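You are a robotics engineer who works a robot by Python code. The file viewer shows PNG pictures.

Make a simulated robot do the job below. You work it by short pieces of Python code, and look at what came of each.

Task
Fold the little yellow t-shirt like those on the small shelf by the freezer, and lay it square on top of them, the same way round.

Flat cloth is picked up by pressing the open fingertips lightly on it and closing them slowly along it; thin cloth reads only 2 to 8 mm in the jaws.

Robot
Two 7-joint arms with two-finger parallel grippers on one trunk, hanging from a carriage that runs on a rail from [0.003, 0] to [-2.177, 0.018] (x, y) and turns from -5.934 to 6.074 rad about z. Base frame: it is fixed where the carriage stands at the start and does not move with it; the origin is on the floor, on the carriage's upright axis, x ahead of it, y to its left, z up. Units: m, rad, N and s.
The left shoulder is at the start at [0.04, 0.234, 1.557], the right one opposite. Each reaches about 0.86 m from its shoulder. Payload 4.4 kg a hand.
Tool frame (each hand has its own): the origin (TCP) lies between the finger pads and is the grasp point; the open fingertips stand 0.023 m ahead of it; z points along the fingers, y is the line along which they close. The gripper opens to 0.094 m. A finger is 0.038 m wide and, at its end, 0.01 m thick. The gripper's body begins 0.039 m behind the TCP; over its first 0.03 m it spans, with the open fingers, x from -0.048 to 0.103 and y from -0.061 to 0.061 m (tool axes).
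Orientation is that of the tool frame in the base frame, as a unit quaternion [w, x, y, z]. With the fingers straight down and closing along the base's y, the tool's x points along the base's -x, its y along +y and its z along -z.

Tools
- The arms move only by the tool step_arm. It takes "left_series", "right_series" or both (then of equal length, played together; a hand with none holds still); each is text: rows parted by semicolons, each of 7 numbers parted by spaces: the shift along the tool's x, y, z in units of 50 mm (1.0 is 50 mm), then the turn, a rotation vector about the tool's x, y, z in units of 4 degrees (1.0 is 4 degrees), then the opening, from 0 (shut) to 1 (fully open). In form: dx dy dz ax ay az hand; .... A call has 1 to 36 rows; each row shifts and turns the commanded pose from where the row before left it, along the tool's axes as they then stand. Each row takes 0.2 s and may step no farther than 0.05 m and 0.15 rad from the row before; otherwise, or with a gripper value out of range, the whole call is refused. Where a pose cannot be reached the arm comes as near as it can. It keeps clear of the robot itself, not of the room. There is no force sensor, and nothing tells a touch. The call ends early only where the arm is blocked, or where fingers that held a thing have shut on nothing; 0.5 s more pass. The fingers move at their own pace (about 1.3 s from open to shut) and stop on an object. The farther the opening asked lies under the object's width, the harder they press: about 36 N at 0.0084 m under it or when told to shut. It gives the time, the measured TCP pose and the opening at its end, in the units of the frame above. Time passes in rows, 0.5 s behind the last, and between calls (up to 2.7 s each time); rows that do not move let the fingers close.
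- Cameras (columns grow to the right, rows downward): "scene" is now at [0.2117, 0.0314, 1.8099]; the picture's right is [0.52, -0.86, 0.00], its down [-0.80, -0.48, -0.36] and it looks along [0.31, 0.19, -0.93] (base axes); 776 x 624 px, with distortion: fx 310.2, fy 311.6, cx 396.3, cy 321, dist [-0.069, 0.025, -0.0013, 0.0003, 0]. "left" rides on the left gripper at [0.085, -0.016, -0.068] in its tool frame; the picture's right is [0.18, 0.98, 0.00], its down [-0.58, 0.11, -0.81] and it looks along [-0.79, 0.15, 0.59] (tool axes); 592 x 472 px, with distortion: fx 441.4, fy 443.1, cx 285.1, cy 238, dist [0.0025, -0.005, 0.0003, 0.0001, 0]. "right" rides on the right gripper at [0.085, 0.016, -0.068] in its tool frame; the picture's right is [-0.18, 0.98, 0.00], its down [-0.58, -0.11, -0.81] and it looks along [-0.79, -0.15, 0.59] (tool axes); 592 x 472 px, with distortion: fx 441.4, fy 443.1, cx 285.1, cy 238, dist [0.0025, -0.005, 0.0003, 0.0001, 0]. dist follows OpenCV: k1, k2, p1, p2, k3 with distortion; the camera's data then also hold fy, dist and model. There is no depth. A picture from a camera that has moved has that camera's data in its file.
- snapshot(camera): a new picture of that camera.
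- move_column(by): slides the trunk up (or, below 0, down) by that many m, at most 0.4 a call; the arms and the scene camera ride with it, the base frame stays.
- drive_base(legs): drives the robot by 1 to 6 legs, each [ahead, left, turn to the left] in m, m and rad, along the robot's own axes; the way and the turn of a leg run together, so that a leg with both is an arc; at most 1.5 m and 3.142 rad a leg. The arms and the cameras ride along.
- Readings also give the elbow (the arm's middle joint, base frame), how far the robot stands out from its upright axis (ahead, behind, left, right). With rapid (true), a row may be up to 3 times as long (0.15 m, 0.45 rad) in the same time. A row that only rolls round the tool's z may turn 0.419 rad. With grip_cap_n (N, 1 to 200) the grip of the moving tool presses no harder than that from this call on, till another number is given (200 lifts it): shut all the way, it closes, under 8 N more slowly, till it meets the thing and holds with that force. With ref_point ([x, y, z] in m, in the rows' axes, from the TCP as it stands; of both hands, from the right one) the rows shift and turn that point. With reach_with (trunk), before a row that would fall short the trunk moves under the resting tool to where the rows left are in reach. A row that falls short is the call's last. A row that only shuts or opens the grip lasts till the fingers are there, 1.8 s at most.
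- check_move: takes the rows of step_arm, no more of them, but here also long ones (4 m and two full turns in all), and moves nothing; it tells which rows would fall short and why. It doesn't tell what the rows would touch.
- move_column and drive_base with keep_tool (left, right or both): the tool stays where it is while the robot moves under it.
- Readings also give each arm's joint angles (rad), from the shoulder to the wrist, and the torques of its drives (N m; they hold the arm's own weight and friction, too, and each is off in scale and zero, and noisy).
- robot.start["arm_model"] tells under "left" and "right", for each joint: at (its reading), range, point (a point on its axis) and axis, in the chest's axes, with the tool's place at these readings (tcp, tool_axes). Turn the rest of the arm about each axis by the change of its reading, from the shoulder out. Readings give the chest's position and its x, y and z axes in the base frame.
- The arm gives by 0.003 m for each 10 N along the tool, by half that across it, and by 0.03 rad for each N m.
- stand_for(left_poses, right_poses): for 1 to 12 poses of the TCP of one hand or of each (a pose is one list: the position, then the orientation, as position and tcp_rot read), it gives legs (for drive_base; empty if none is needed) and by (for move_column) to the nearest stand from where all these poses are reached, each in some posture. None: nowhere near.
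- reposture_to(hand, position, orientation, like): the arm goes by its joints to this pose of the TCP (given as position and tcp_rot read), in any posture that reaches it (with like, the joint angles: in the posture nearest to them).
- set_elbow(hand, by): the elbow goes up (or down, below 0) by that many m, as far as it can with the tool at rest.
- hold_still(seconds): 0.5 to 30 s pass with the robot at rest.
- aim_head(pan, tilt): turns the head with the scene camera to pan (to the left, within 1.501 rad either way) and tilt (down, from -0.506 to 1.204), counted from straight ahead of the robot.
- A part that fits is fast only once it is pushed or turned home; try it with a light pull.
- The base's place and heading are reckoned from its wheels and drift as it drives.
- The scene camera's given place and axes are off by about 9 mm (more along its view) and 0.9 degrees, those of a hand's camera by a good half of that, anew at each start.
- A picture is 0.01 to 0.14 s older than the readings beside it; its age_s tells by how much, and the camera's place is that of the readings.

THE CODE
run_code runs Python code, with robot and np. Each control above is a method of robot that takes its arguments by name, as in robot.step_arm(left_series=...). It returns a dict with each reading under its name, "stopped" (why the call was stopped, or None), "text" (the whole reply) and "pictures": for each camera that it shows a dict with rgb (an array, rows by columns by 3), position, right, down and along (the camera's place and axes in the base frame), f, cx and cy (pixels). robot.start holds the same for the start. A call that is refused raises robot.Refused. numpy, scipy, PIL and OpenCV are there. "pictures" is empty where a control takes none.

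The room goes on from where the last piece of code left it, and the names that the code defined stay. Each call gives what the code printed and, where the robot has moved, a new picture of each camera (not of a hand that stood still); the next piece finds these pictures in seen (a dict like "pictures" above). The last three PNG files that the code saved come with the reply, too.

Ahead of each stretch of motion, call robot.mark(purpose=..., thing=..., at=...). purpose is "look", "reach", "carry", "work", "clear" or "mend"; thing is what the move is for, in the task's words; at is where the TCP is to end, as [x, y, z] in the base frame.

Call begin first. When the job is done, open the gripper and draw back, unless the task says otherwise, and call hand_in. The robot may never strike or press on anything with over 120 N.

Request:
begin()

```text
The code runs in /workdir/runs/start0.
time_s: 0.0
left_position: [0.5426, 0.303, 1.1767]
left_tcp_rot: [0.0, -0.001, 1.0, 0.0]
left_gripper_width: 0.0941
left_joint angles: [0.49, 0.386, -0.279, 1.517, 0.492, -1.894, 0.251]
left_joint torques: [23.68, 3.58, 5.45, 8.87, 0.05, -0.04, -0.05]
left_elbow: [0.231, 0.367, 1.262]
right_position: [0.4819, -0.2233, 1.1402]
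right_tcp_rot: [-0.001, -0.001, 1.0, 0.0]
right_gripper_width: 0.0941
right_joint angles: [0.661, 0.668, -1.002, 1.7, 0.897, -1.571, 0.824]
right_joint torques: [18.17, 6.92, 5.49, 4.54, -0.4, -0.13, 0.2]
right_elbow: [0.244, -0.446, 1.322]
trunk travel left (down, up): [-0.694, 0.076]
robot x, y, heading: [0.0015, -0.0002, 0.0]
stands out: [0.59, 0.09, 0.44, 0.53]
chest position: [-0.0, -0.0, 1.5566]
chest axes: [[1.0, 0.0, 0.0], [0.0, 1.0, 0.0], [0.0, 0.0, 1.0]]
head pan, tilt: [0.543, 1.201]
at 0 s; pictures: scene, right, left
```

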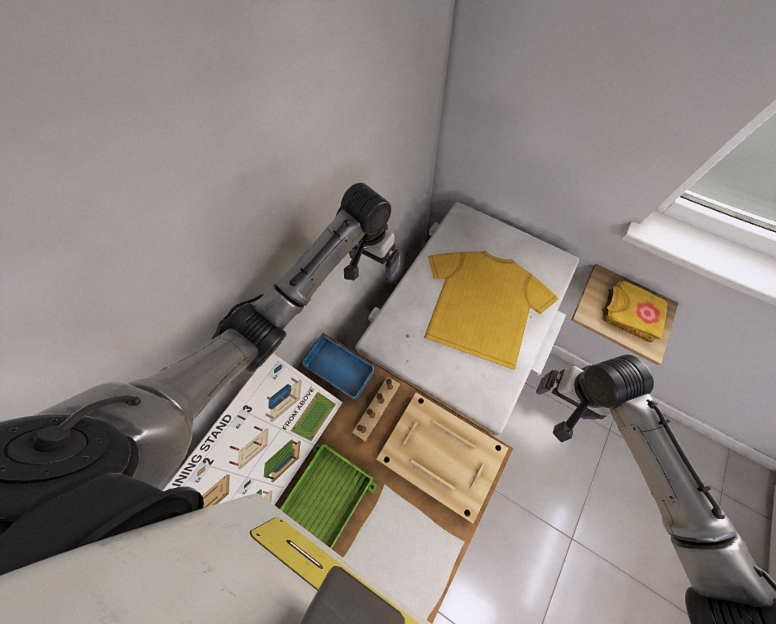

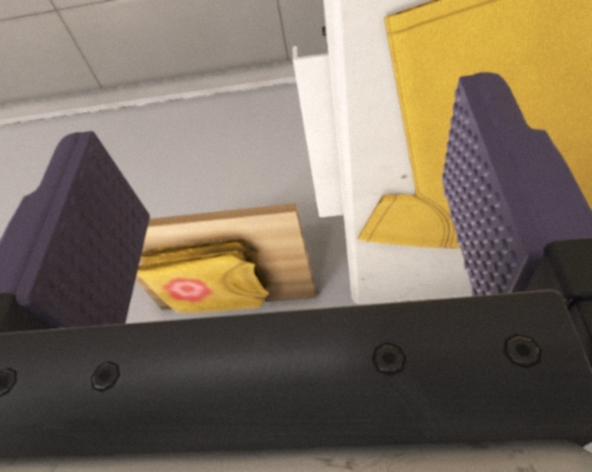

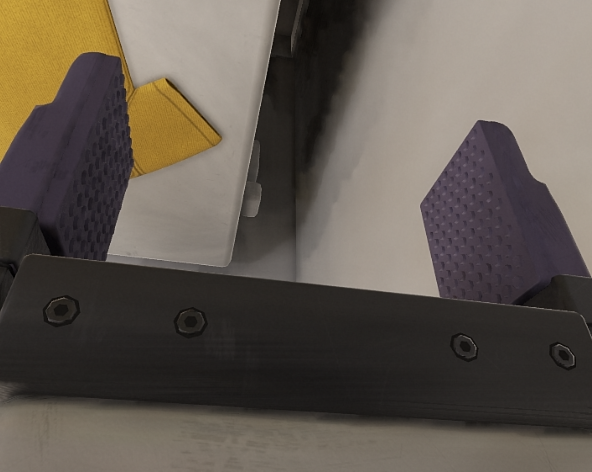

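```python
import cv2, json
from PIL import Image
s=robot.start
print([k for k in s.keys()])
for k,p in s['pictures'].items():
    print(k,{a:(b if a!='rgb' else b.shape) for a,b in p.items()})
print(s['arm_model'])
print(s['text'])
P0=s['pictures']
def crop(img,x0,y0,x1,y1,sc,name):
    c=img[y0:y1,x0:x1]
    c=cv2.resize(c,None,fx=sc,fy=sc,interpolation=cv2.INTER_CUBIC)
    Image.fromarray(c).save(name)
crop(P0['scene']['rgb'],400,220,590,390,6,'a.png')
crop(P0['scene']['rgb'],560,250,690,370,8,'b.png')
crop(P0['right']['rgb'],120,190,330,330,6,'c.png')
```

```text
['stopped', 'text', 'time_s', 'left_position', 'left_tcp_rot', 'left_gripper_width', 'left_joint angles', 'left_joint torques', 'left_elbow', 'right_position', 'right_tcp_rot', 'right_gripper_width', 'right_joint angles', 'right_joint torques', 'right_elbow', 'trunk travel left (down, up)', 'robot x, y, heading', 'stands out', 'chest position', 'chest axes', 'head pan, tilt', 'pictures', 'arm_model']
scene {'position': array([0.2117, 0.0314, 1.8099]), 'right': array([ 0.5172, -0.8559,  0.    ]), 'down': array([-0.7977, -0.4821, -0.3624]), 'along': array([ 0.3101,  0.1874, -0.932 ]), 'f': 310.2, 'cx': 396.3, 'cy': 321.0, 'fy': 311.6, 'dist': array([-0.069 ,  0.025 , -0.0013,  0.0003,  0.    ]), 'model': 'radial', 'age_s': 0.031, 'rgb': (624, 776, 3)}
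right {'position': array([ 0.396 , -0.2077,  1.2103]), 'right': array([1.819e-01, 9.834e-01, 2.000e-04]), 'down': array([ 0.5823, -0.1079,  0.8058]), 'along': array([ 0.7924, -0.1464, -0.5921]), 'f': 441.4, 'cx': 285.1, 'cy': 238.0, 'fy': 443.1, 'dist': array([ 0.0025, -0.005 ,  0.0003,  0.0001,  0.    ]), 'model': 'radial', 'age_s': 0.031, 'rgb': (472, 592, 3)}
left {'position': array([0.4579, 0.286 , 1.245 ]), 'right': array([-0.1848,  0.9827,  0.0011]), 'down': array([0.5806, 0.1083, 0.8069]), 'along': array([ 0.7929,  0.1497, -0.5907]), 'f': 441.4, 'cx': 285.1, 'cy': 238.0, 'fy': 443.1, 'dist': array([ 0.0025, -0.005 ,  0.0003,  0.0001,  0.    ]), 'model': 'radial', 'age_s': 0.045, 'rgb': (472, 592, 3)}
{'left': {'at': [0.49009, 0.38572, -0.27943, 1.51721, 0.49288, -1.89333, 0.25115], 'range': [[-1.15192, 2.96706], [-0.40143, 2.56563], [-2.56563, 2.56563], [0.03491, 2.51327], [-2.86234, 2.86234], [-2.00713, 2.00713], [-3.00197, 3.00197]], 'point': [[0.04, 0.1614, 0.0], [0.04, 0.2344, 0.0], [0.089, 0.2766, -0.0918], [0.2314, 0.3673, -0.2948], [0.3392, 0.355, -0.2879], [0.5426, 0.303, -0.2178], [0.5426, 0.303, -0.2728]], 'axis': [[0.0, -1.0, 0.0], [0.8823, 0.0, 0.4708], [-0.4362, -0.3763, 0.8174], [-0.073, -0.8906, -0.4489], [-0.9189, 0.235, -0.3167], [-0.2477, -0.9688, -0.0002], [0.0002, -0.0003, 1.0]], 'slides': [False, False, False, False, False, False, False], 'tcp': [0.5426, 0.303, -0.3798], 'tool_axes': [[-1.0, -0.0009, 0.0002], [-0.0009, 1.0, 0.0003], [-0.0002, 0.0003, -1.0]]}, 'right': {'at': [0.66096, 0.66916, -1.00199, 1.70013, 0.89727, -1.57062, 0.82362], 'range': [[-1.15192, 2.96706], [-0.40143, 2.56563], [-2.56563, 2.56563], [0.03491, 2.51327], [-2.86234, 2.86234], [-2.00713, 2.00713], [-3.00197, 3.00197]], 'point': [[0.04, -0.1614, 0.0], [0.04, -0.2343, 0.0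], [0.0941, -0.304, -0.0695], [0.2436, -0.446, -0.2344], [0.3322, -0.386, -0.2541], [0.4822, -0.2232, -0.2544], [0.4821, -0.2233, -0.3094]], 'axis': [[0.0, -1.0, 0.0], [-0.7894, 0.0, -0.6138], [0.4814, -0.6204, -0.6192], [0.46, -0.4225, 0.781], [0.6777, 0.7353, -0.0014], [0.7353, -0.6777, -0.001], [-0.0016, -0.0003, -1.0]], 'slides': [False, False, False, False, False, False, False], 'tcp': [0.4819, -0.2233, -0.4164], 'tool_axes': [[-1.0, -0.0025, 0.0016], [-0.0025, 1.0, -0.0003], [-0.0016, -0.0003, -1.0]]}}
time_s: 0.0
left_position: [0.5426, 0.303, 1.1767]
left_tcp_rot: [0.0, -0.001, 1.0, 0.0]
left_gripper_width: 0.0941
left_joint angles: [0.49, 0.386, -0.279, 1.517, 0.492, -1.894, 0.251]
left_joint torques: [23.68, 3.58, 5.45, 8.87, 0.05, -0.04, -0.05]
left_elbow: [0.231, 0.367, 1.262]
right_position: [0.4819, -0.2233, 1.1402]
right_tcp_rot: [-0.001, -0.001, 1.0, 0.0]
right_gripper_width: 0.0941
right_joint angles: [0.661, 0.668, -1.002, 1.7, 0.897, -1.571, 0.824]
right_joint torques: [18.17, 6.92, 5.49, 4.54, -0.4, -0.13, 0.2]
right_elbow: [0.244, -0.446, 1.322]
trunk travel left (down, up): [-0.694, 0.076]
robot x, y, heading: [0.0015, -0.0002, 0.0]
stands out: [0.59, 0.09, 0.44, 0.53]
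chest position: [-0.0, -0.0, 1.5566]
chest axes: [[1.0, 0.0, 0.0], [0.0, 1.0, 0.0], [0.0, 0.0, 1.0]]
head pan, tilt: [0.543, 1.201]
at 0 s; pictures: a.png, b.png, c.png
```

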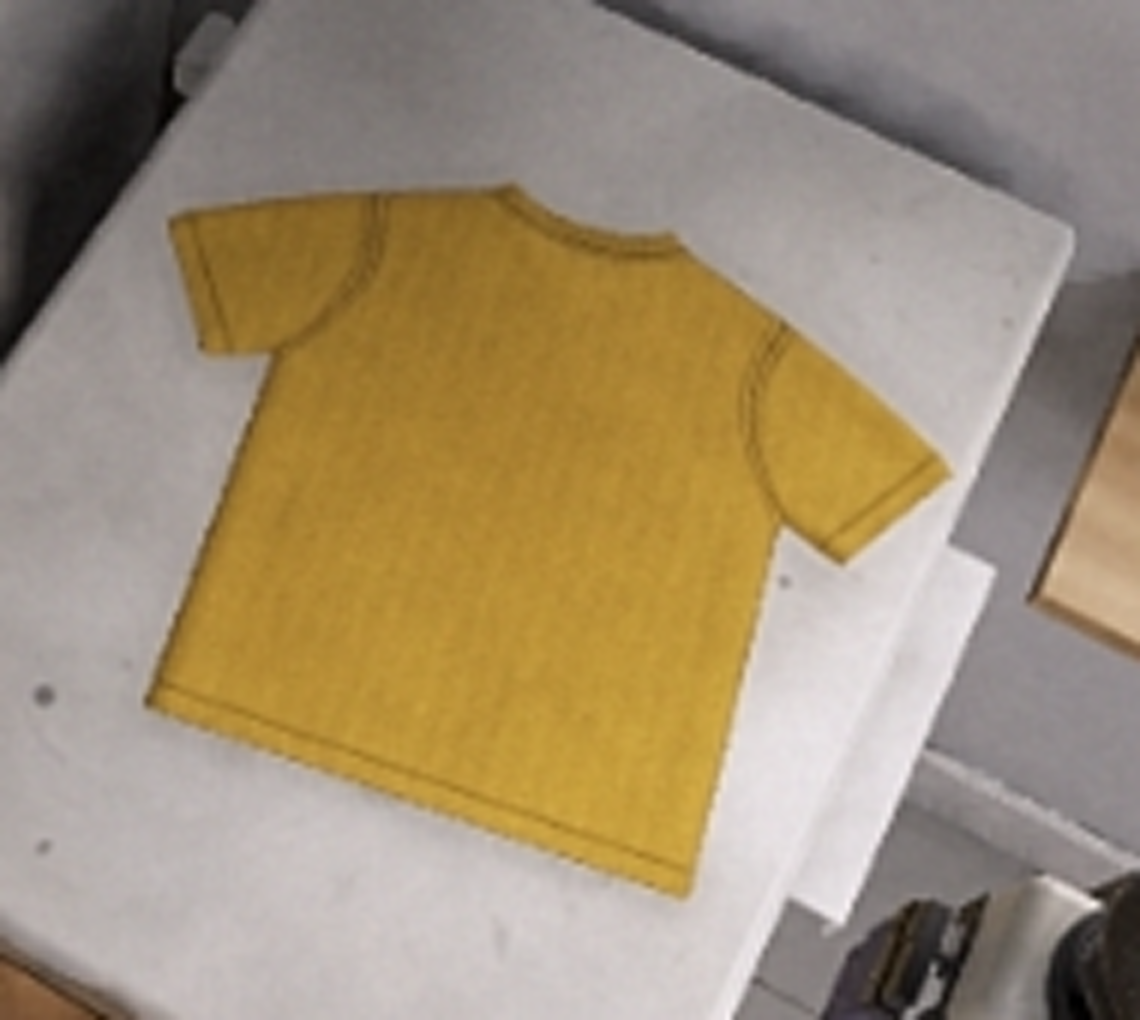

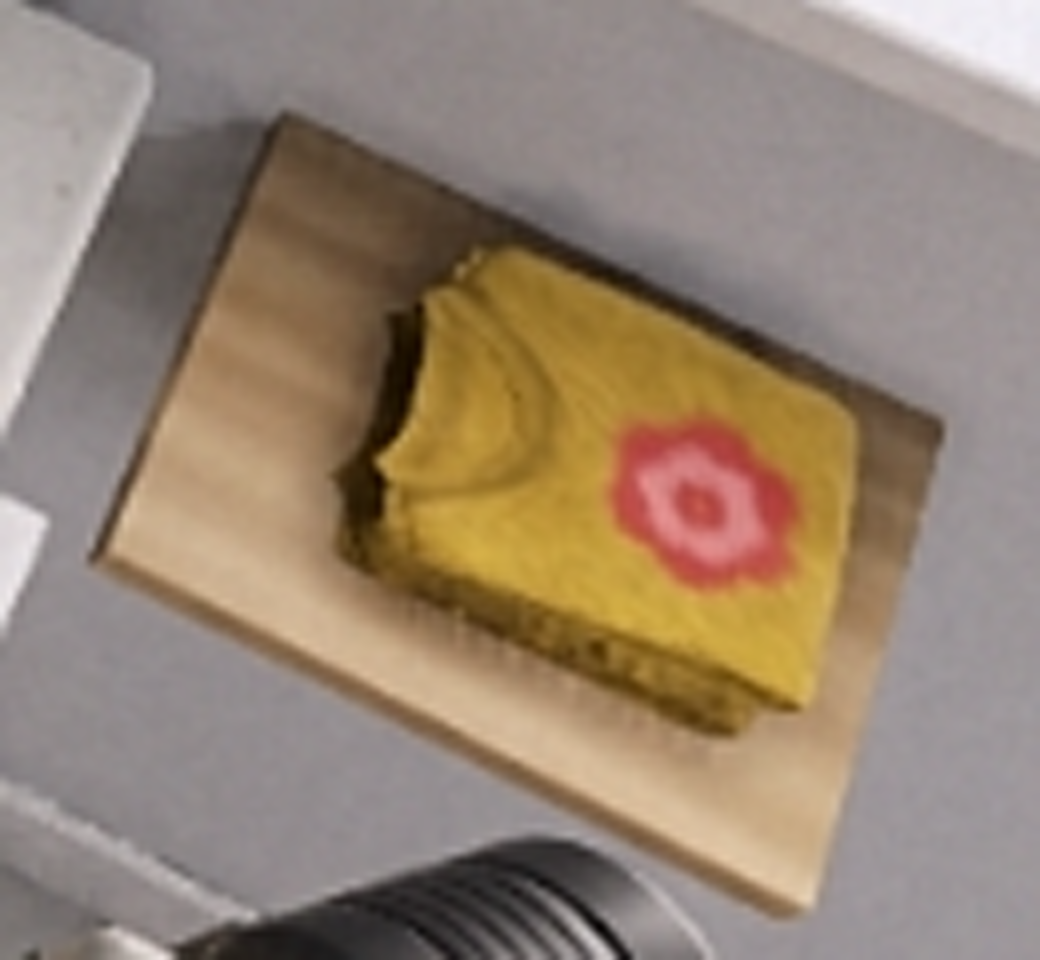

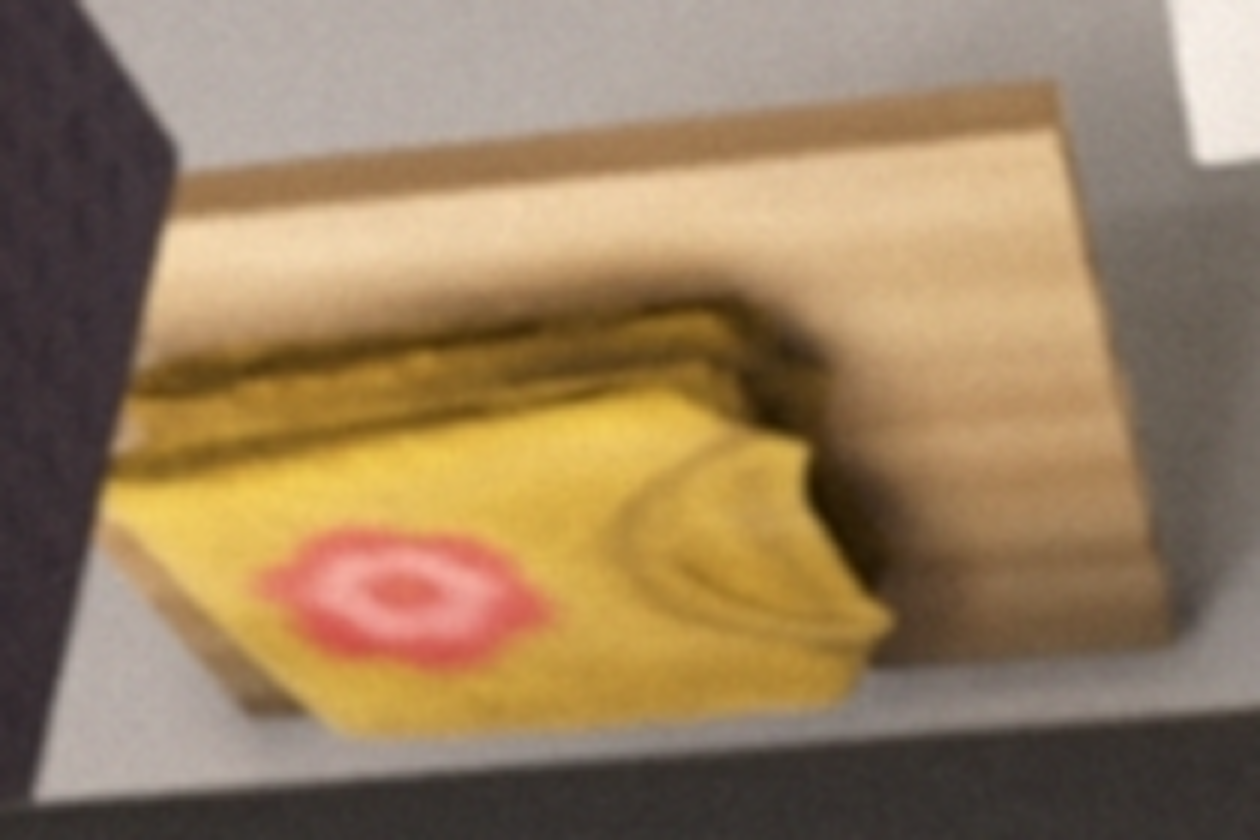

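```python
def KD(p):
    K=np.array([[p['f'],0,p['cx']],[0,p.get('fy',p['f']),p['cy']],[0,0,1.]]); return K,np.array(p.get('dist',np.zeros(5)),float)
def Rc(p): return np.array([p['right'],p['down'],p['along']],float).T
def ray(p,u,v):
    K,D=KD(p)
    n=cv2.undistortPointsIter(np.array([[[u,v]]],float),K,D,None,None,(3,100,1e-9))[0,0]
    d=Rc(p)@np.array([n[0],n[1],1.]); return np.array(p['position'],float),d/np.linalg.norm(d)
def onz(p,u,v,z):
    o,d=ray(p,u,v); return o+d*(z-o[2])/d[2]
def proj(p,X):
    K,D=KD(p); X=np.atleast_2d(np.array(X,float))
    c=(X-p['position'])@Rc(p)
    return cv2.projectPoints(c,np.zeros(3),np.zeros(3),K,D)[0][:,0]
def tri(obs):
    A=np.zeros((3,3));b=np.zeros(3);rs=[]
    for p,u,v in obs:
        o,d=ray(p,u,v);M=np.eye(3)-np.outer(d,d);A+=M;b+=M@o;rs.append((o,M))
    X=np.linalg.solve(A,b); return X,[float(np.linalg.norm(M@(X-o))) for o,M in rs]
np.set_printoptions(precision=4,suppress=True)
S,Rr,L=P0['scene'],P0['right'],P0['left']
sa=lambda x,y:(S,400+(x+.5)/6-.5,220+(y+.5)/6-.5)
sb=lambda x,y:(S,560+(x+.5)/8-.5,250+(y+.5)/8-.5)
rc=lambda x,y:(Rr,120+(x+.5)/6-.5,190+(y+.5)/6-.5)
print('R sleeve top',tri([sa(950,472),(Rr,358,238)]))
print('R sleeve bot',tri([sa(843,565),(Rr,383,194)]))
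print('R hem',tri([sa(688,898),(Rr,385,16)]))
print('R pit',tri([sa(780,522),(Rr,415,194)]))
print('spot',tri([sa(785,581),(Rr,403,176)]))
print('L sleeve top',tri([sa(168,220),(L,221,140)]))
print('L sleeve bot',tri([sa(202,352),(L,166,77)]))
print('L pit',tri([sa(272,355),(L,134,88)]))
print('freezer corner R',tri([sa(1072,235),(Rr,355,303)]))
print('freezer corner L',tri([(S,456,202),(L,229,266)]))
print('shelf near-left',tri([sb(103,548),rc(1057,130)]))
print('shelf far-left',tri([sb(287,112),rc(1172,645)]))
print('shelf far-right',tri([sb(945,420),rc(250,715)]))
print('flower',tri([sb(700,505),rc(402,592)]))
print('neck near',tri([sb(377,465),rc(810,445)]))
print('neck far',tri([sb(425,295),rc(893,620)]))
print('stack far right',tri([sb(855,415),rc(345,738)]))
print('stack far left',tri([sb(500,248),rc(835,705)]))
crop(P0['right']['rgb'],280,0,592,310,4,'a.png')
crop(P0['left']['rgb'],0,0,320,290,4,'b.png')
crop(P0['scene']['rgb'],280,160,720,500,3,'c.png')
```

```text
R sleeve top (array([ 0.8771, -0.2031,  0.868 ]), [0.005789125843038483, 0.005789125843038407])
R sleeve bot (array([ 0.7857, -0.1702,  0.8766]), [0.004884201700261024, 0.0048842017002609815])
R hem (array([ 0.5633, -0.1677,  0.9035]), [0.00031628721325688747, 0.00031628721325695116])
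R pit (array([ 0.7951, -0.1324,  0.8727]), [0.003048548640536151, 0.003048548640536053])
spot (array([ 0.7619, -0.1474,  0.8743]), [0.0037526232519637004, 0.003752623251963819])
L sleeve top (array([0.8312, 0.271 , 0.8193]), [0.008981079698012106, 0.008981079698011898])
L sleeve bot (array([0.7671, 0.207 , 0.8032]), [0.005721885568575811, 0.005721885568576028])
L pit (array([0.7894, 0.1696, 0.8011]), [0.0062788501932154, 0.006278850193215289])
freezer corner R (array([ 1.0792, -0.217 ,  0.8559]), [0.005039884628809853, 0.005039884628809817])
freezer corner L (array([1.1159, 0.3007, 0.8215]), [0.011476341612773968, 0.011476341612773933])
shelf near-left (array([ 0.8655, -0.2853,  0.82  ]), [0.007261068000513837, 0.007261068000513762])
shelf far-left (array([ 1.1404, -0.2936,  0.8049]), [0.00714597966405735, 0.007145979664057402])
shelf far-right (array([ 1.1737, -0.6282,  0.7795]), [0.010177996126447745, 0.010177996126447623])
flower (array([ 1.0275, -0.5096,  0.8255]), [0.00975589498244464, 0.009755894982444691])
neck near (array([ 0.9542, -0.3683,  0.8405]), [0.010205521353692942, 0.010205521353692914])
neck far (array([ 1.0509, -0.3658,  0.8379]), [0.008477078121507688, 0.008477078121507737])
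stack far right (array([ 1.109 , -0.5598,  0.8272]), [0.01023196356933152, 0.010231963569331783])
stack far left (array([ 1.0928, -0.3909,  0.8399]), [0.006319851758792936, 0.0063198517587929395])
at 0 s; pictures: a.png, b.png, c.png
```

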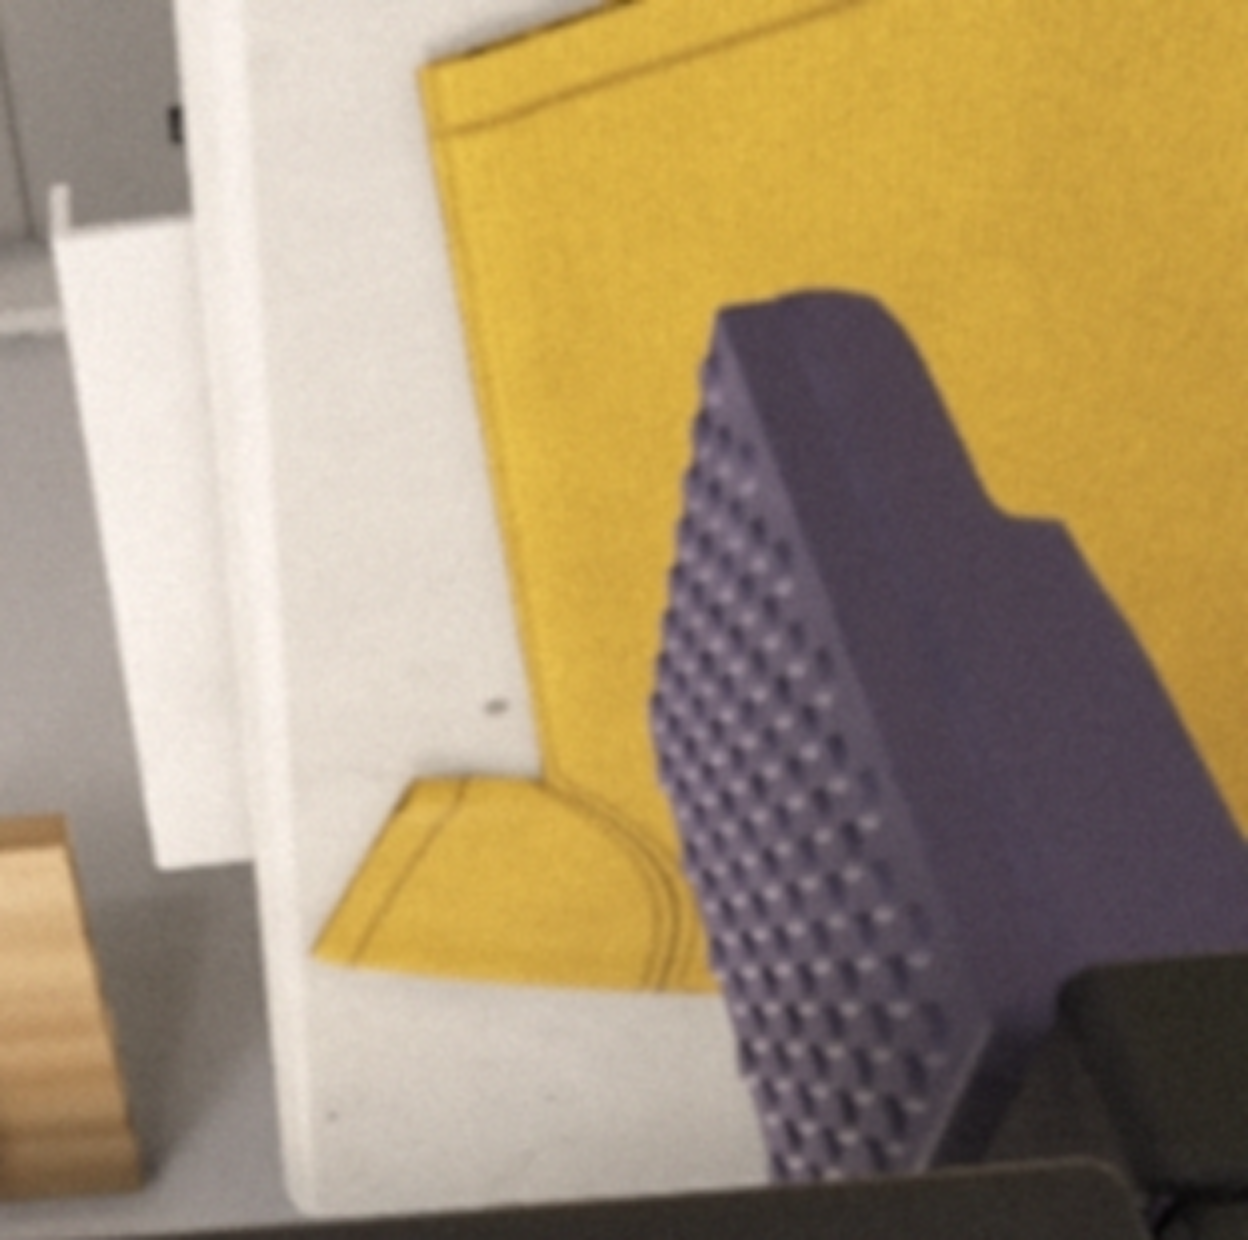

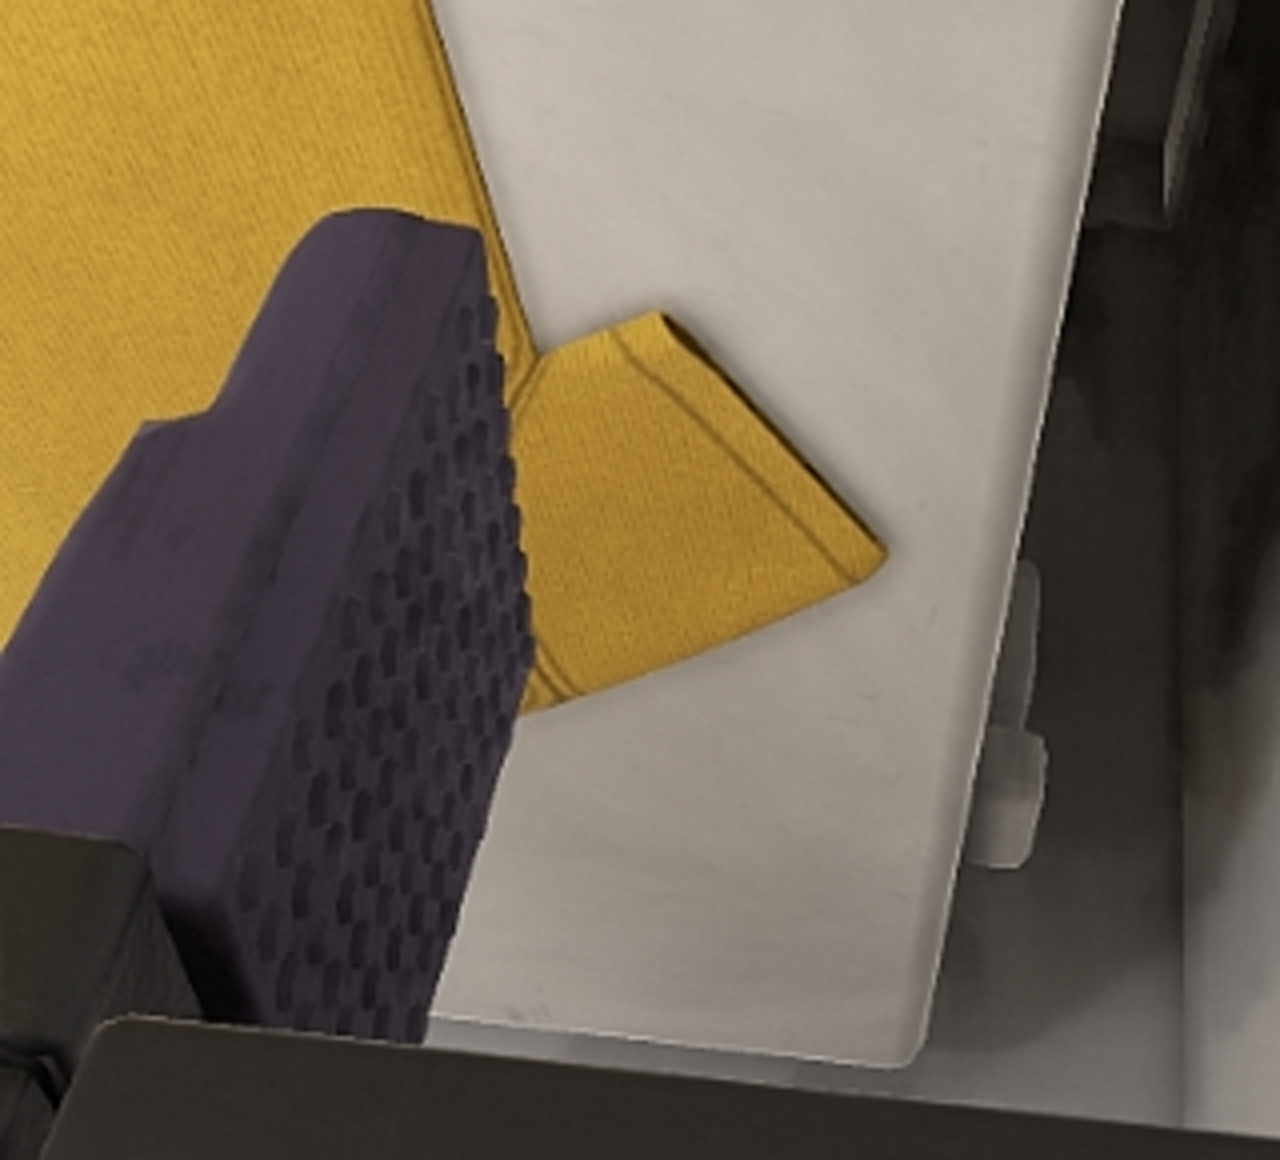

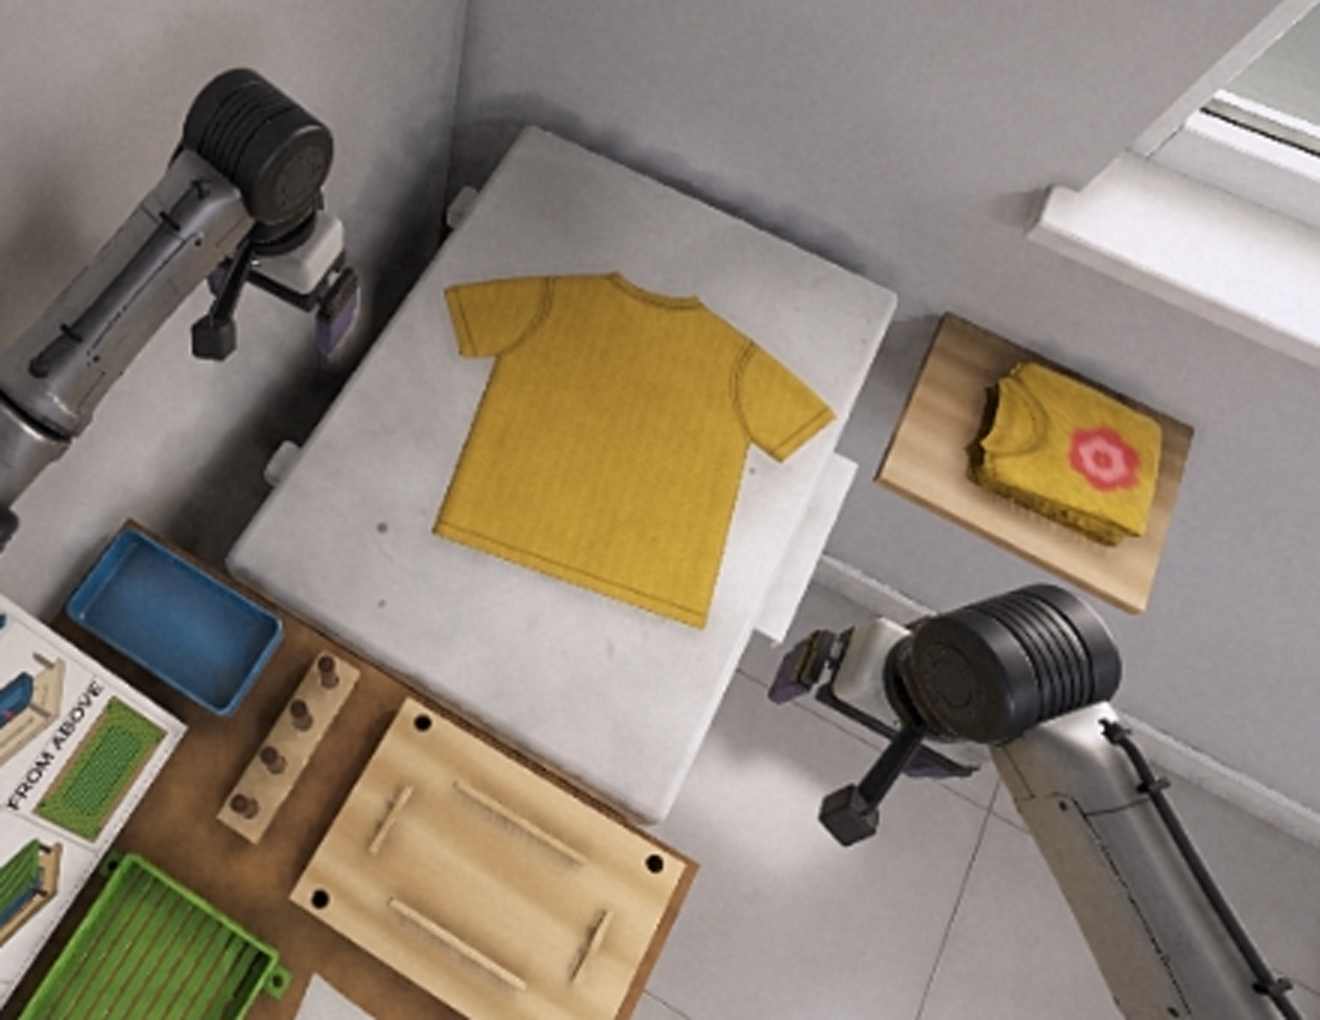

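```python
from scipy.spatial.transform import Rotation as Ro
def q2R(q): return Ro.from_quat([q[1],q[2],q[3],q[0]]).as_matrix()
def R2q(R):
    q=Ro.from_matrix(R).as_quat(); return [float(q[3]),float(q[0]),float(q[1]),float(q[2])]
def draw(p,pts,x0,y0,x1,y1,sc,name,col=(255,0,0)):
    c=cv2.resize(p['rgb'][y0:y1,x0:x1],None,fx=sc,fy=sc,interpolation=cv2.INTER_CUBIC).copy()
    for u,v in proj(p,pts):
        cv2.circle(c,(int((u-x0+.5)*sc),int((v-y0+.5)*sc)),3,col,-1)
    Image.fromarray(c).save(name)
def tips(r,h):
    p=np.array(r[h+'_position']);R=q2R(r[h+'_tcp_rot']);w=r[h+'_gripper_width']/2
    loc=[[sx*.019,sy*(w+e),.023] for sx in(-1,1) for sy in (-1,1) for e in (0,.01)]+[[.085,-.016 if h=='left' else .016,-.068],[0,0,-.162]]
    return p+np.array(loc)@R.T
draw(S,tips(s,'left'),320,170,420,300,9,'a.png')
draw(S,tips(s,'right'),525,340,670,455,9,'b.png')
draw(L,tips(s,'left')[:8],0,0,592,472,2,'c.png')
```

```text
at 0 s; pictures: a.png, b.png, c.png
```

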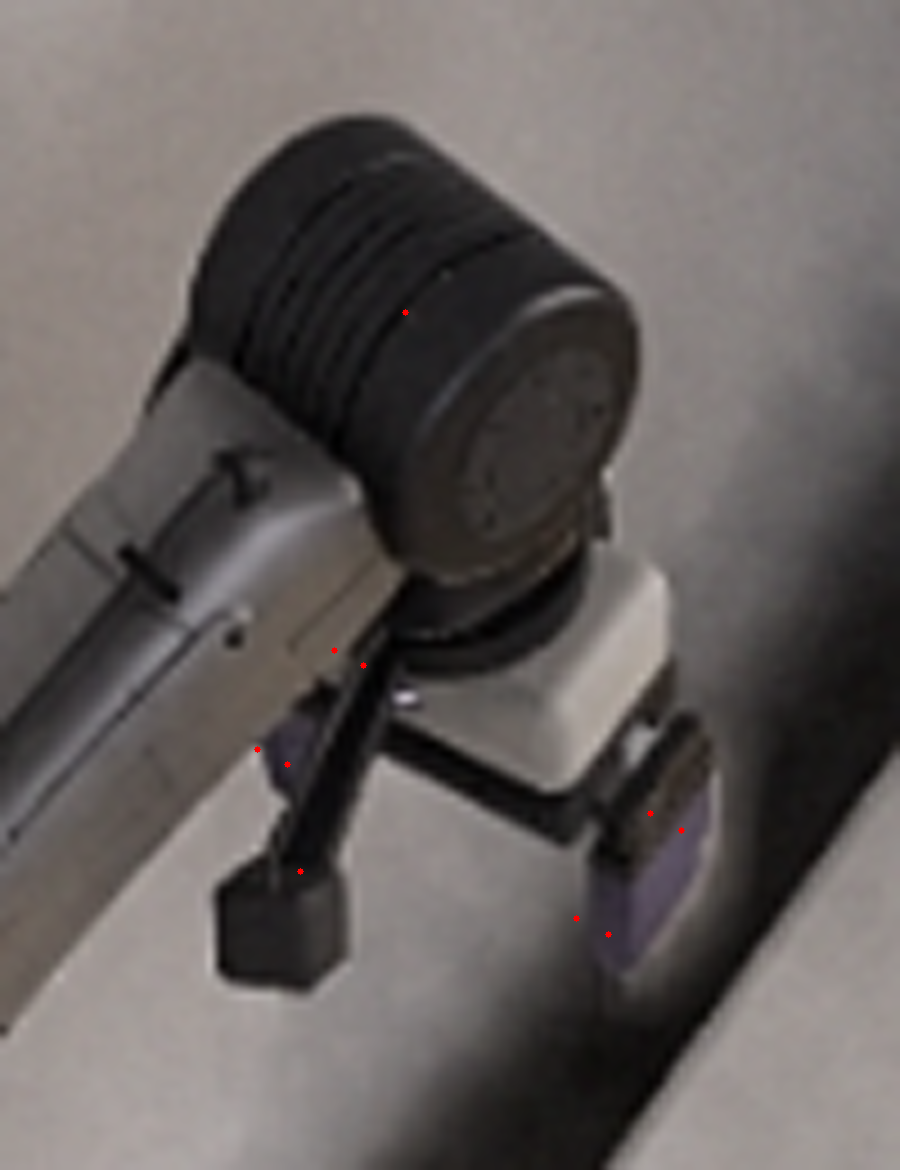

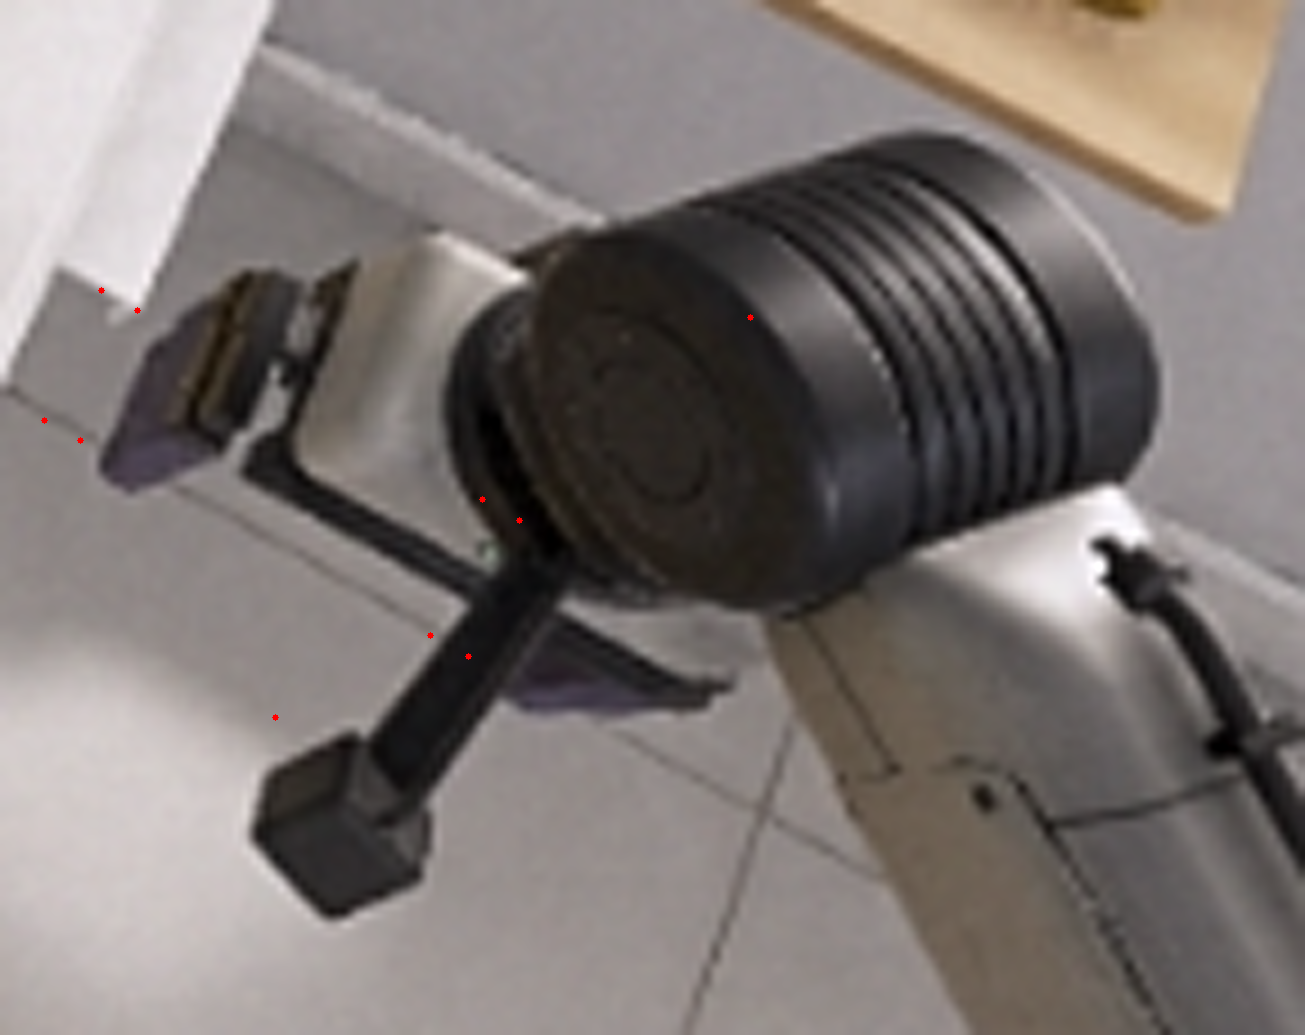

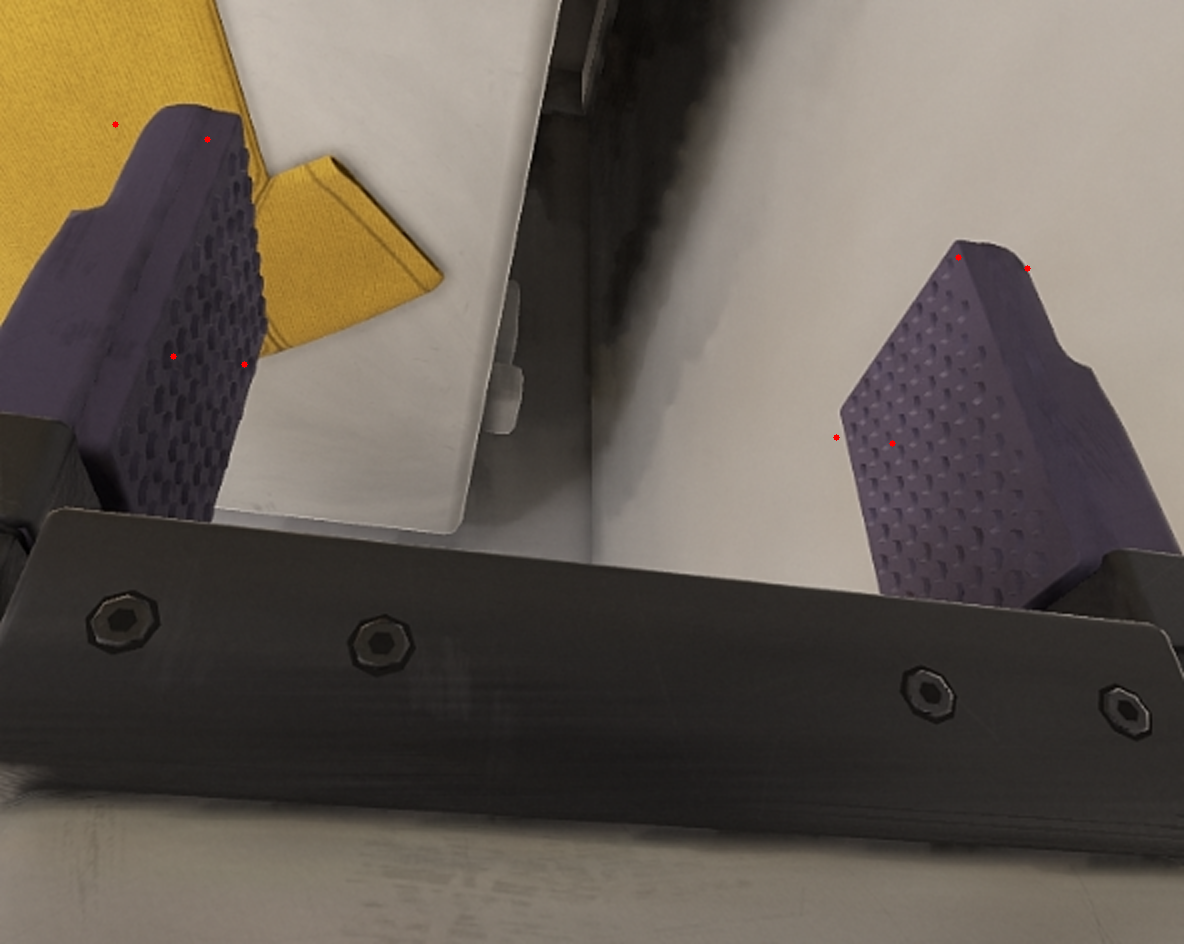

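```python
from scipy.optimize import least_squares
def corr(p,e):
    q=dict(p);R=Rc(p);R2=R@Ro.from_rotvec(e[3:]).as_matrix()
    q['position']=np.array(p['position'])+R@e[:3];q['right'],q['down'],q['along']=R2.T;return q
def cpx(x0,y0,sc): return lambda x,y:(x0+(x+.5)/sc-.5,y0+(y+.5)/sc-.5)
A_=cpx(400,220,6);B_=cpx(560,250,8);C_=cpx(120,190,6);R4=cpx(280,0,4);L4=cpx(0,0,4);L2=cpx(0,0,2);S3=cpx(280,160,3)
pics={'S0':('scene',S),'R0':('right',Rr),'L0':('left',L)}
# name: (plane, obs)
pts={
'Rst':('c',{'S0':A_(951,473),'R0':R4(311,955)}),
'Rsb':('c',{'S0':A_(843,566),'R0':R4(416,778)}),
'Rhem':('c',{'S0':A_(688,899),'R0':R4(417,68)}),
'Rpit':('c',{'S0':A_(780,522),'R0':R4(543,779)}),
'spot':('f',{'S0':A_(785,581),'R0':R4(495,707)}),
'spot2':('f',{'S0':A_(1008,322),'R0':R4(332,1114)}),
'Lst':('c',{'S0':A_(167,219),'L0':L4(889,555)}),
'Lsb':('c',{'S0':A_(202,352),'L0':L4(662,312)}),
'Lpit':('c',{'S0':A_(272,355),'L0':L4(538,356)}),
'fzR':('f',{'S0':A_(1076,232),'R0':R4(295,1215)}),
'fzL':('f',{'S0':S3(530,124),'L0':L4(920,1070)}),
'shNL':('s',{'S0':B_(103,546),'R0':C_(1057,130)}),
'shFL':('s',{'S0':B_(287,112),'R0':C_(1172,645)}),
'shFR':('s',{'S0':B_(945,420),'R0':C_(250,715)}),
'flower':('t',{'S0':B_(700,505),'R0':C_(402,592)}),
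'nkN':('t',{'S0':B_(377,465),'R0':C_(810,445)}),
'nkF':('t',{'S0':B_(425,295),'R0':C_(893,620)}),
'fzNL':('f',{'S0':S3(226,568)}),
'fzNR':('f',{'S0':S3(657,824)}),
'shNR':('s',{'S0':B_(815,900)}),
'Lhem':('c',{'S0':A_(145,705)}),
'nL':('c',{'S0':A_(515,184)}),
'nR':('c',{'S0':A_(675,233)}),
'shL':('c',{'S0':A_(378,194)}),
'shR':('c',{'S0':A_(785,323)}),
}
def tl(r,h,loc): return np.array(r[h+'_position'])+q2R(r[h+'_tcp_rot'])@np.array(loc)
w=.047
ctrl=[('L0',tl(s,'left',[.019,-w,.023]),L2(240,113),4),('L0',tl(s,'left',[-.019,-w,.023]),L2(267,330),4),
('L0',tl(s,'left',[.019,w,.023]),L2(958,240),4),('L0',tl(s,'left',[-.019,w,.023]),L2(840,412),4),
('R0',tl(s,'right',[.019,w,.023]),R4(720,310),4),('R0',tl(s,'right',[-.019,w,.023]),R4(650,705),4),
('R0',tl(s,'right',[.019,-w,.023]),(90,132),4),('R0',tl(s,'right',[-.019,-w,.023]),(150,217),4),
('S0',tl(s,'right',[.019,w,.023]),cpx(525,340,9)(130,492),1),('S0',tl(s,'right',[.019,-w,.023]),cpx(525,340,9)(505,702),1.5),
('S0',tl(s,'left',[.019,-w-.008,.023]),cpx(320,170,9)(625,978),1.2)]
vert=[('S0',(456,2),(431,200)),('L0',L4(1184,800),L4(1186,1120))]
def bundle(verbose=True):
    names=list(pts);cams=['scene','left','right'];planes=['f','s','t']
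    x0=[0.]*18+[.85,.8,.84]
    for n in names:
        k,uv=next(iter(pts[n][1].items()));x0+=list(onz(pics[k][1],*uv,.84))
    def unpack(x):
        E={c:x[6*i:6*i+6] for i,c in enumerate(cams)};Z=dict(zip(planes,x[18:21]));Z['c']=Z['f']+.003
        return E,Z,{n:x[21+3*i:24+3*i] for i,n in enumerate(names)}
    def res(x):
        E,Z,X=unpack(x);r=[]
        PP={k:corr(p,E[c]) for k,(c,p) in pics.items()}
        for c in cams:
            sp,sr=(.006,.010) if c=='scene' else (.003,.0055)
            r+=list(E[c][:3]/sp)+list(E[c][3:]/sr)
        for n in names:
            pl,ob=pts[n]
            for k,uv in ob.items(): r+=list((proj(PP[k],X[n])[0]-uv)/(0.6 if n[:2]!='fz' else 1.5))
            if pl: r.append((X[n][2]-Z[pl])/(.002 if pl!='t' else .005))
        for k,Xc,uv,sg in ctrl: r+=list((proj(PP[k],Xc)[0]-uv)/sg)
        for k,a,b in vert:
            n=np.cross(ray(PP[k],*a)[1],ray(PP[k],*b)[1]);r.append(n[2]/np.linalg.norm(n)/.01)
        for q in (('fzNL','fzL','fzR','fzNR'),('shNL','shFL','shFR','shNR')):
            a,b,c,d=[X[i][:2] for i in q];r+=list((a+c-b-d)/.004);r.append((np.linalg.norm(a-c)-np.linalg.norm(b-d))/.004)
        return np.array(r)
    o=least_squares(res,np.array(x0),x_scale=.01);E,Z,X=unpack(o.x)
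    sd=np.sqrt(np.diag(np.linalg.inv(o.jac.T@o.jac)))
    if verbose:
        print('cost',o.cost,len(o.fun),len(x0),E,Z,sd[18:21])
        for n in names: print(n,X[n])
    return E,Z,X
E,Z,X=bundle()
```

```text
cost 16.67272615672328 157 96 {'scene': array([ 0.001 , -0.0031,  0.0085,  0.0143, -0.0103,  0.0056]), 'left': array([-0.0017,  0.0039, -0.0035, -0.0023, -0.0012, -0.0027]), 'right': array([ 0.0021, -0.001 , -0.0009, -0.0036,  0.0018, -0.0054])} {'f': np.float64(0.8452279827392395), 's': np.float64(0.7901760773132438), 't': np.float64(0.827362788246671), 'c': np.float64(0.8482279827392395)} [0.0035 0.0057 0.0057]
Rst [ 0.9014 -0.1955  0.8481]
Rsb [ 0.8137 -0.1599  0.8489]
Rhem [ 0.5931 -0.1596  0.8485]
Rpit [ 0.8217 -0.1213  0.8481]
spot [ 0.7902 -0.1365  0.8455]
spot2 [ 1.0172 -0.1921  0.8444]
Lst [0.818  0.2756 0.8485]
Lsb [0.7472 0.2123 0.8489]
Lpit [0.7675 0.1792 0.8479]
fzR [ 1.1008 -0.2097  0.8449]
fzL [1.1054 0.3072 0.8452]
shNL [ 0.898  -0.2813  0.7897]
shFL [ 1.164  -0.2852  0.7906]
shFR [ 1.1624 -0.6061  0.7896]
flower [ 1.0285 -0.4956  0.8266]
nkN [ 0.9715 -0.3606  0.8274]
nkF [ 1.0665 -0.3576  0.8281]
fzNL [0.3946 0.312  0.845 ]
fzNR [ 0.3907 -0.2022  0.8451]
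shNR [ 0.8973 -0.6051  0.7907]
Lhem [0.5407 0.1372 0.8482]
nL [0.95   0.1055 0.8482]
nR [0.9684 0.007  0.8482]
shL [0.9    0.1746 0.8482]
shR [ 0.9442 -0.0743  0.8482]
at 0 s; pictures: none, as the robot has not moved
```

```python
def ortho(p,z,xr,yr,ppm=2000,grid=.05,name=None):
    xs=np.arange(xr[1],xr[0],-1/ppm);ys=np.arange(yr[1],yr[0],-1/ppm)
    XX,YY=np.meshgrid(xs,ys,indexing='ij')
    Pw=np.stack([XX,YY,np.full_like(XX,z)],-1).reshape(-1,3)
    c=(Pw-p['position'])@Rc(p);K,D=KD(p)
    a=c[:,0]/c[:,2];b=c[:,1]/c[:,2];r2=a*a+b*b;k=1+D[0]*r2+D[1]*r2*r2
    u=K[0,0]*(a*k+2*D[2]*a*b+D[3]*(r2+2*a*a))+K[0,2];v=K[1,1]*(b*k+D[2]*(r2+2*b*b)+2*D[3]*a*b)+K[1,2]
    u[c[:,2]<=0]=-10
    im=cv2.remap(p['rgb'],u.reshape(XX.shape).astype(np.float32),v.reshape(XX.shape).astype(np.float32),cv2.INTER_CUBIC)
    if grid:
        ov=im.copy()
        for x in np.arange(np.ceil(xr[0]/grid)*grid,xr[1],grid):
            r=int(round((xr[1]-x)*ppm));cv2.line(ov,(0,r),(im.shape[1],r),(0,0,255),1);cv2.putText(im,'%.2f'%x,(2,r-2),0,.45,(0,0,255),1);cv2.putText(ov,'%.2f'%x,(2,r-2),0,.45,(0,0,255),1)
        for y in np.arange(np.ceil(yr[0]/grid)*grid,yr[1],grid):
            cc=int(round((yr[1]-y)*ppm));cv2.line(ov,(cc,0),(cc,im.shape[0]),(0,0,255),1);cv2.putText(im,'%.2f'%y,(cc+2,12),0,.45,(0,0,255),1);cv2.putText(ov,'%.2f'%y,(cc+2,12),0,.45,(0,0,255),1)
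        im=cv2.addWeighted(im,.7,ov,.3,0)
    if name: Image.fromarray(im).save(name)
    return im
Sc=corr(S,E['scene']);Rcx=corr(Rr,E['right']);Lc=corr(L,E['left'])
ortho(Sc,.848,(.3,1.2),(-.7,.45),1200,name='a.png')
i1=ortho(Sc,.827,(.87,1.2),(-.64,-.26),2200);i2=ortho(Rcx,.827,(.87,1.2),(-.64,-.26),2200)
Image.fromarray(np.hstack([i1,i2])).save('b.png')
for p,uv in((Sc,(431,200)),(Sc,(456,2)),(Lc,L4(1184,800))):
    o,d=ray(p,*uv);print('wall corner',o+d*(1.165-o[0])/d[0])
o,d=ray(Sc,623,238);print('sill',[o+d*(x-o[0])/d[0] for x in(1.05,1.1)]); o,d=ray(Sc,657,210);print('window corner on wall',o+d*(1.165-o[0])/d[0])
def Rtool(az,tilt,roll=0):
    # fingers down, tilted by tilt toward azimuth az; roll about the tool z (deg)
    return (Ro.from_euler('z',az,degrees=True)*Ro.from_euler('y',-tilt,degrees=True)).as_matrix()@np.diag([-1.,1,-1])@Ro.from_euler('z',roll,degrees=True).as_matrix()
for pos in([1.02,-.455,.86],[.98,-.44,.86],[.95,-.44,.86],[.95,-.38,.86]):
    for tilt in(0,30,45,60,75,90):
        try:
            r=robot.stand_for(right_poses=[pos+R2q(Rtool(-24,tilt))]);print(pos,tilt,r['text'] if r else r)
        except Exception as e: print(pos,tilt,'ERR',e)
```

```text
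wall corner [1.165  0.4372 0.7252]
wall corner [1.165  0.435  1.4098]
wall corner [1.165  0.4397 0.6204]
sill [array([ 1.05  , -0.249 ,  1.0535]), array([ 1.1   , -0.266 ,  1.0085])]
window corner on wall [ 1.165  -0.2976  1.0915]
[1.02, -0.455, 0.86] 0 legs: None
by: None
[1.02, -0.455, 0.86] 30 legs: None
by: None
[1.02, -0.455, 0.86] 45 legs: None
by: None
[1.02, -0.455, 0.86] 60 legs: None
by: None
[1.02, -0.455, 0.86] 75 legs: None
by: None
[1.02, -0.455, 0.86] 90 legs: None
by: None
[0.98, -0.44, 0.86] 0 legs: None
by: None
[0.98, -0.44, 0.86] 30 legs: None
by: None
[0.98, -0.44, 0.86] 45 legs: None
by: None
[0.98, -0.44, 0.86] 60 legs: None
by: None
[0.98, -0.44, 0.86] 75 legs: None
by: None
[0.98, -0.44, 0.86] 90 legs: None
by: None
[0.95, -0.44, 0.86] 0 legs: None
by: None
[0.95, -0.44, 0.86] 30 legs: None
by: None
[0.95, -0.44, 0.86] 45 legs: None
by: None
[0.95, -0.44, 0.86] 60 legs: None
by: None
[0.95, -0.44, 0.86] 75 legs: None
by: None
[0.95, -0.44, 0.86] 90 legs: None
by: None
[0.95, -0.38, 0.86] 0 legs: None
by: None
[0.95, -0.38, 0.86] 30 legs: None
by: None
[0.95, -0.38, 0.86] 45 legs: None
by: None
[0.95, -0.38, 0.86] 60 legs: [[0.0, 0.0, 1.047]]
by: -0.5
[0.95, -0.38, 0.86] 75 legs: [[0.0, 0.0, 1.047]]
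by: -0.5
[0.95, -0.38, 0.86] 90 legs: [[0.0, 0.0, 1.047]]
by: -0.5
at 0 s; pictures: scene, a.png, b.png
```

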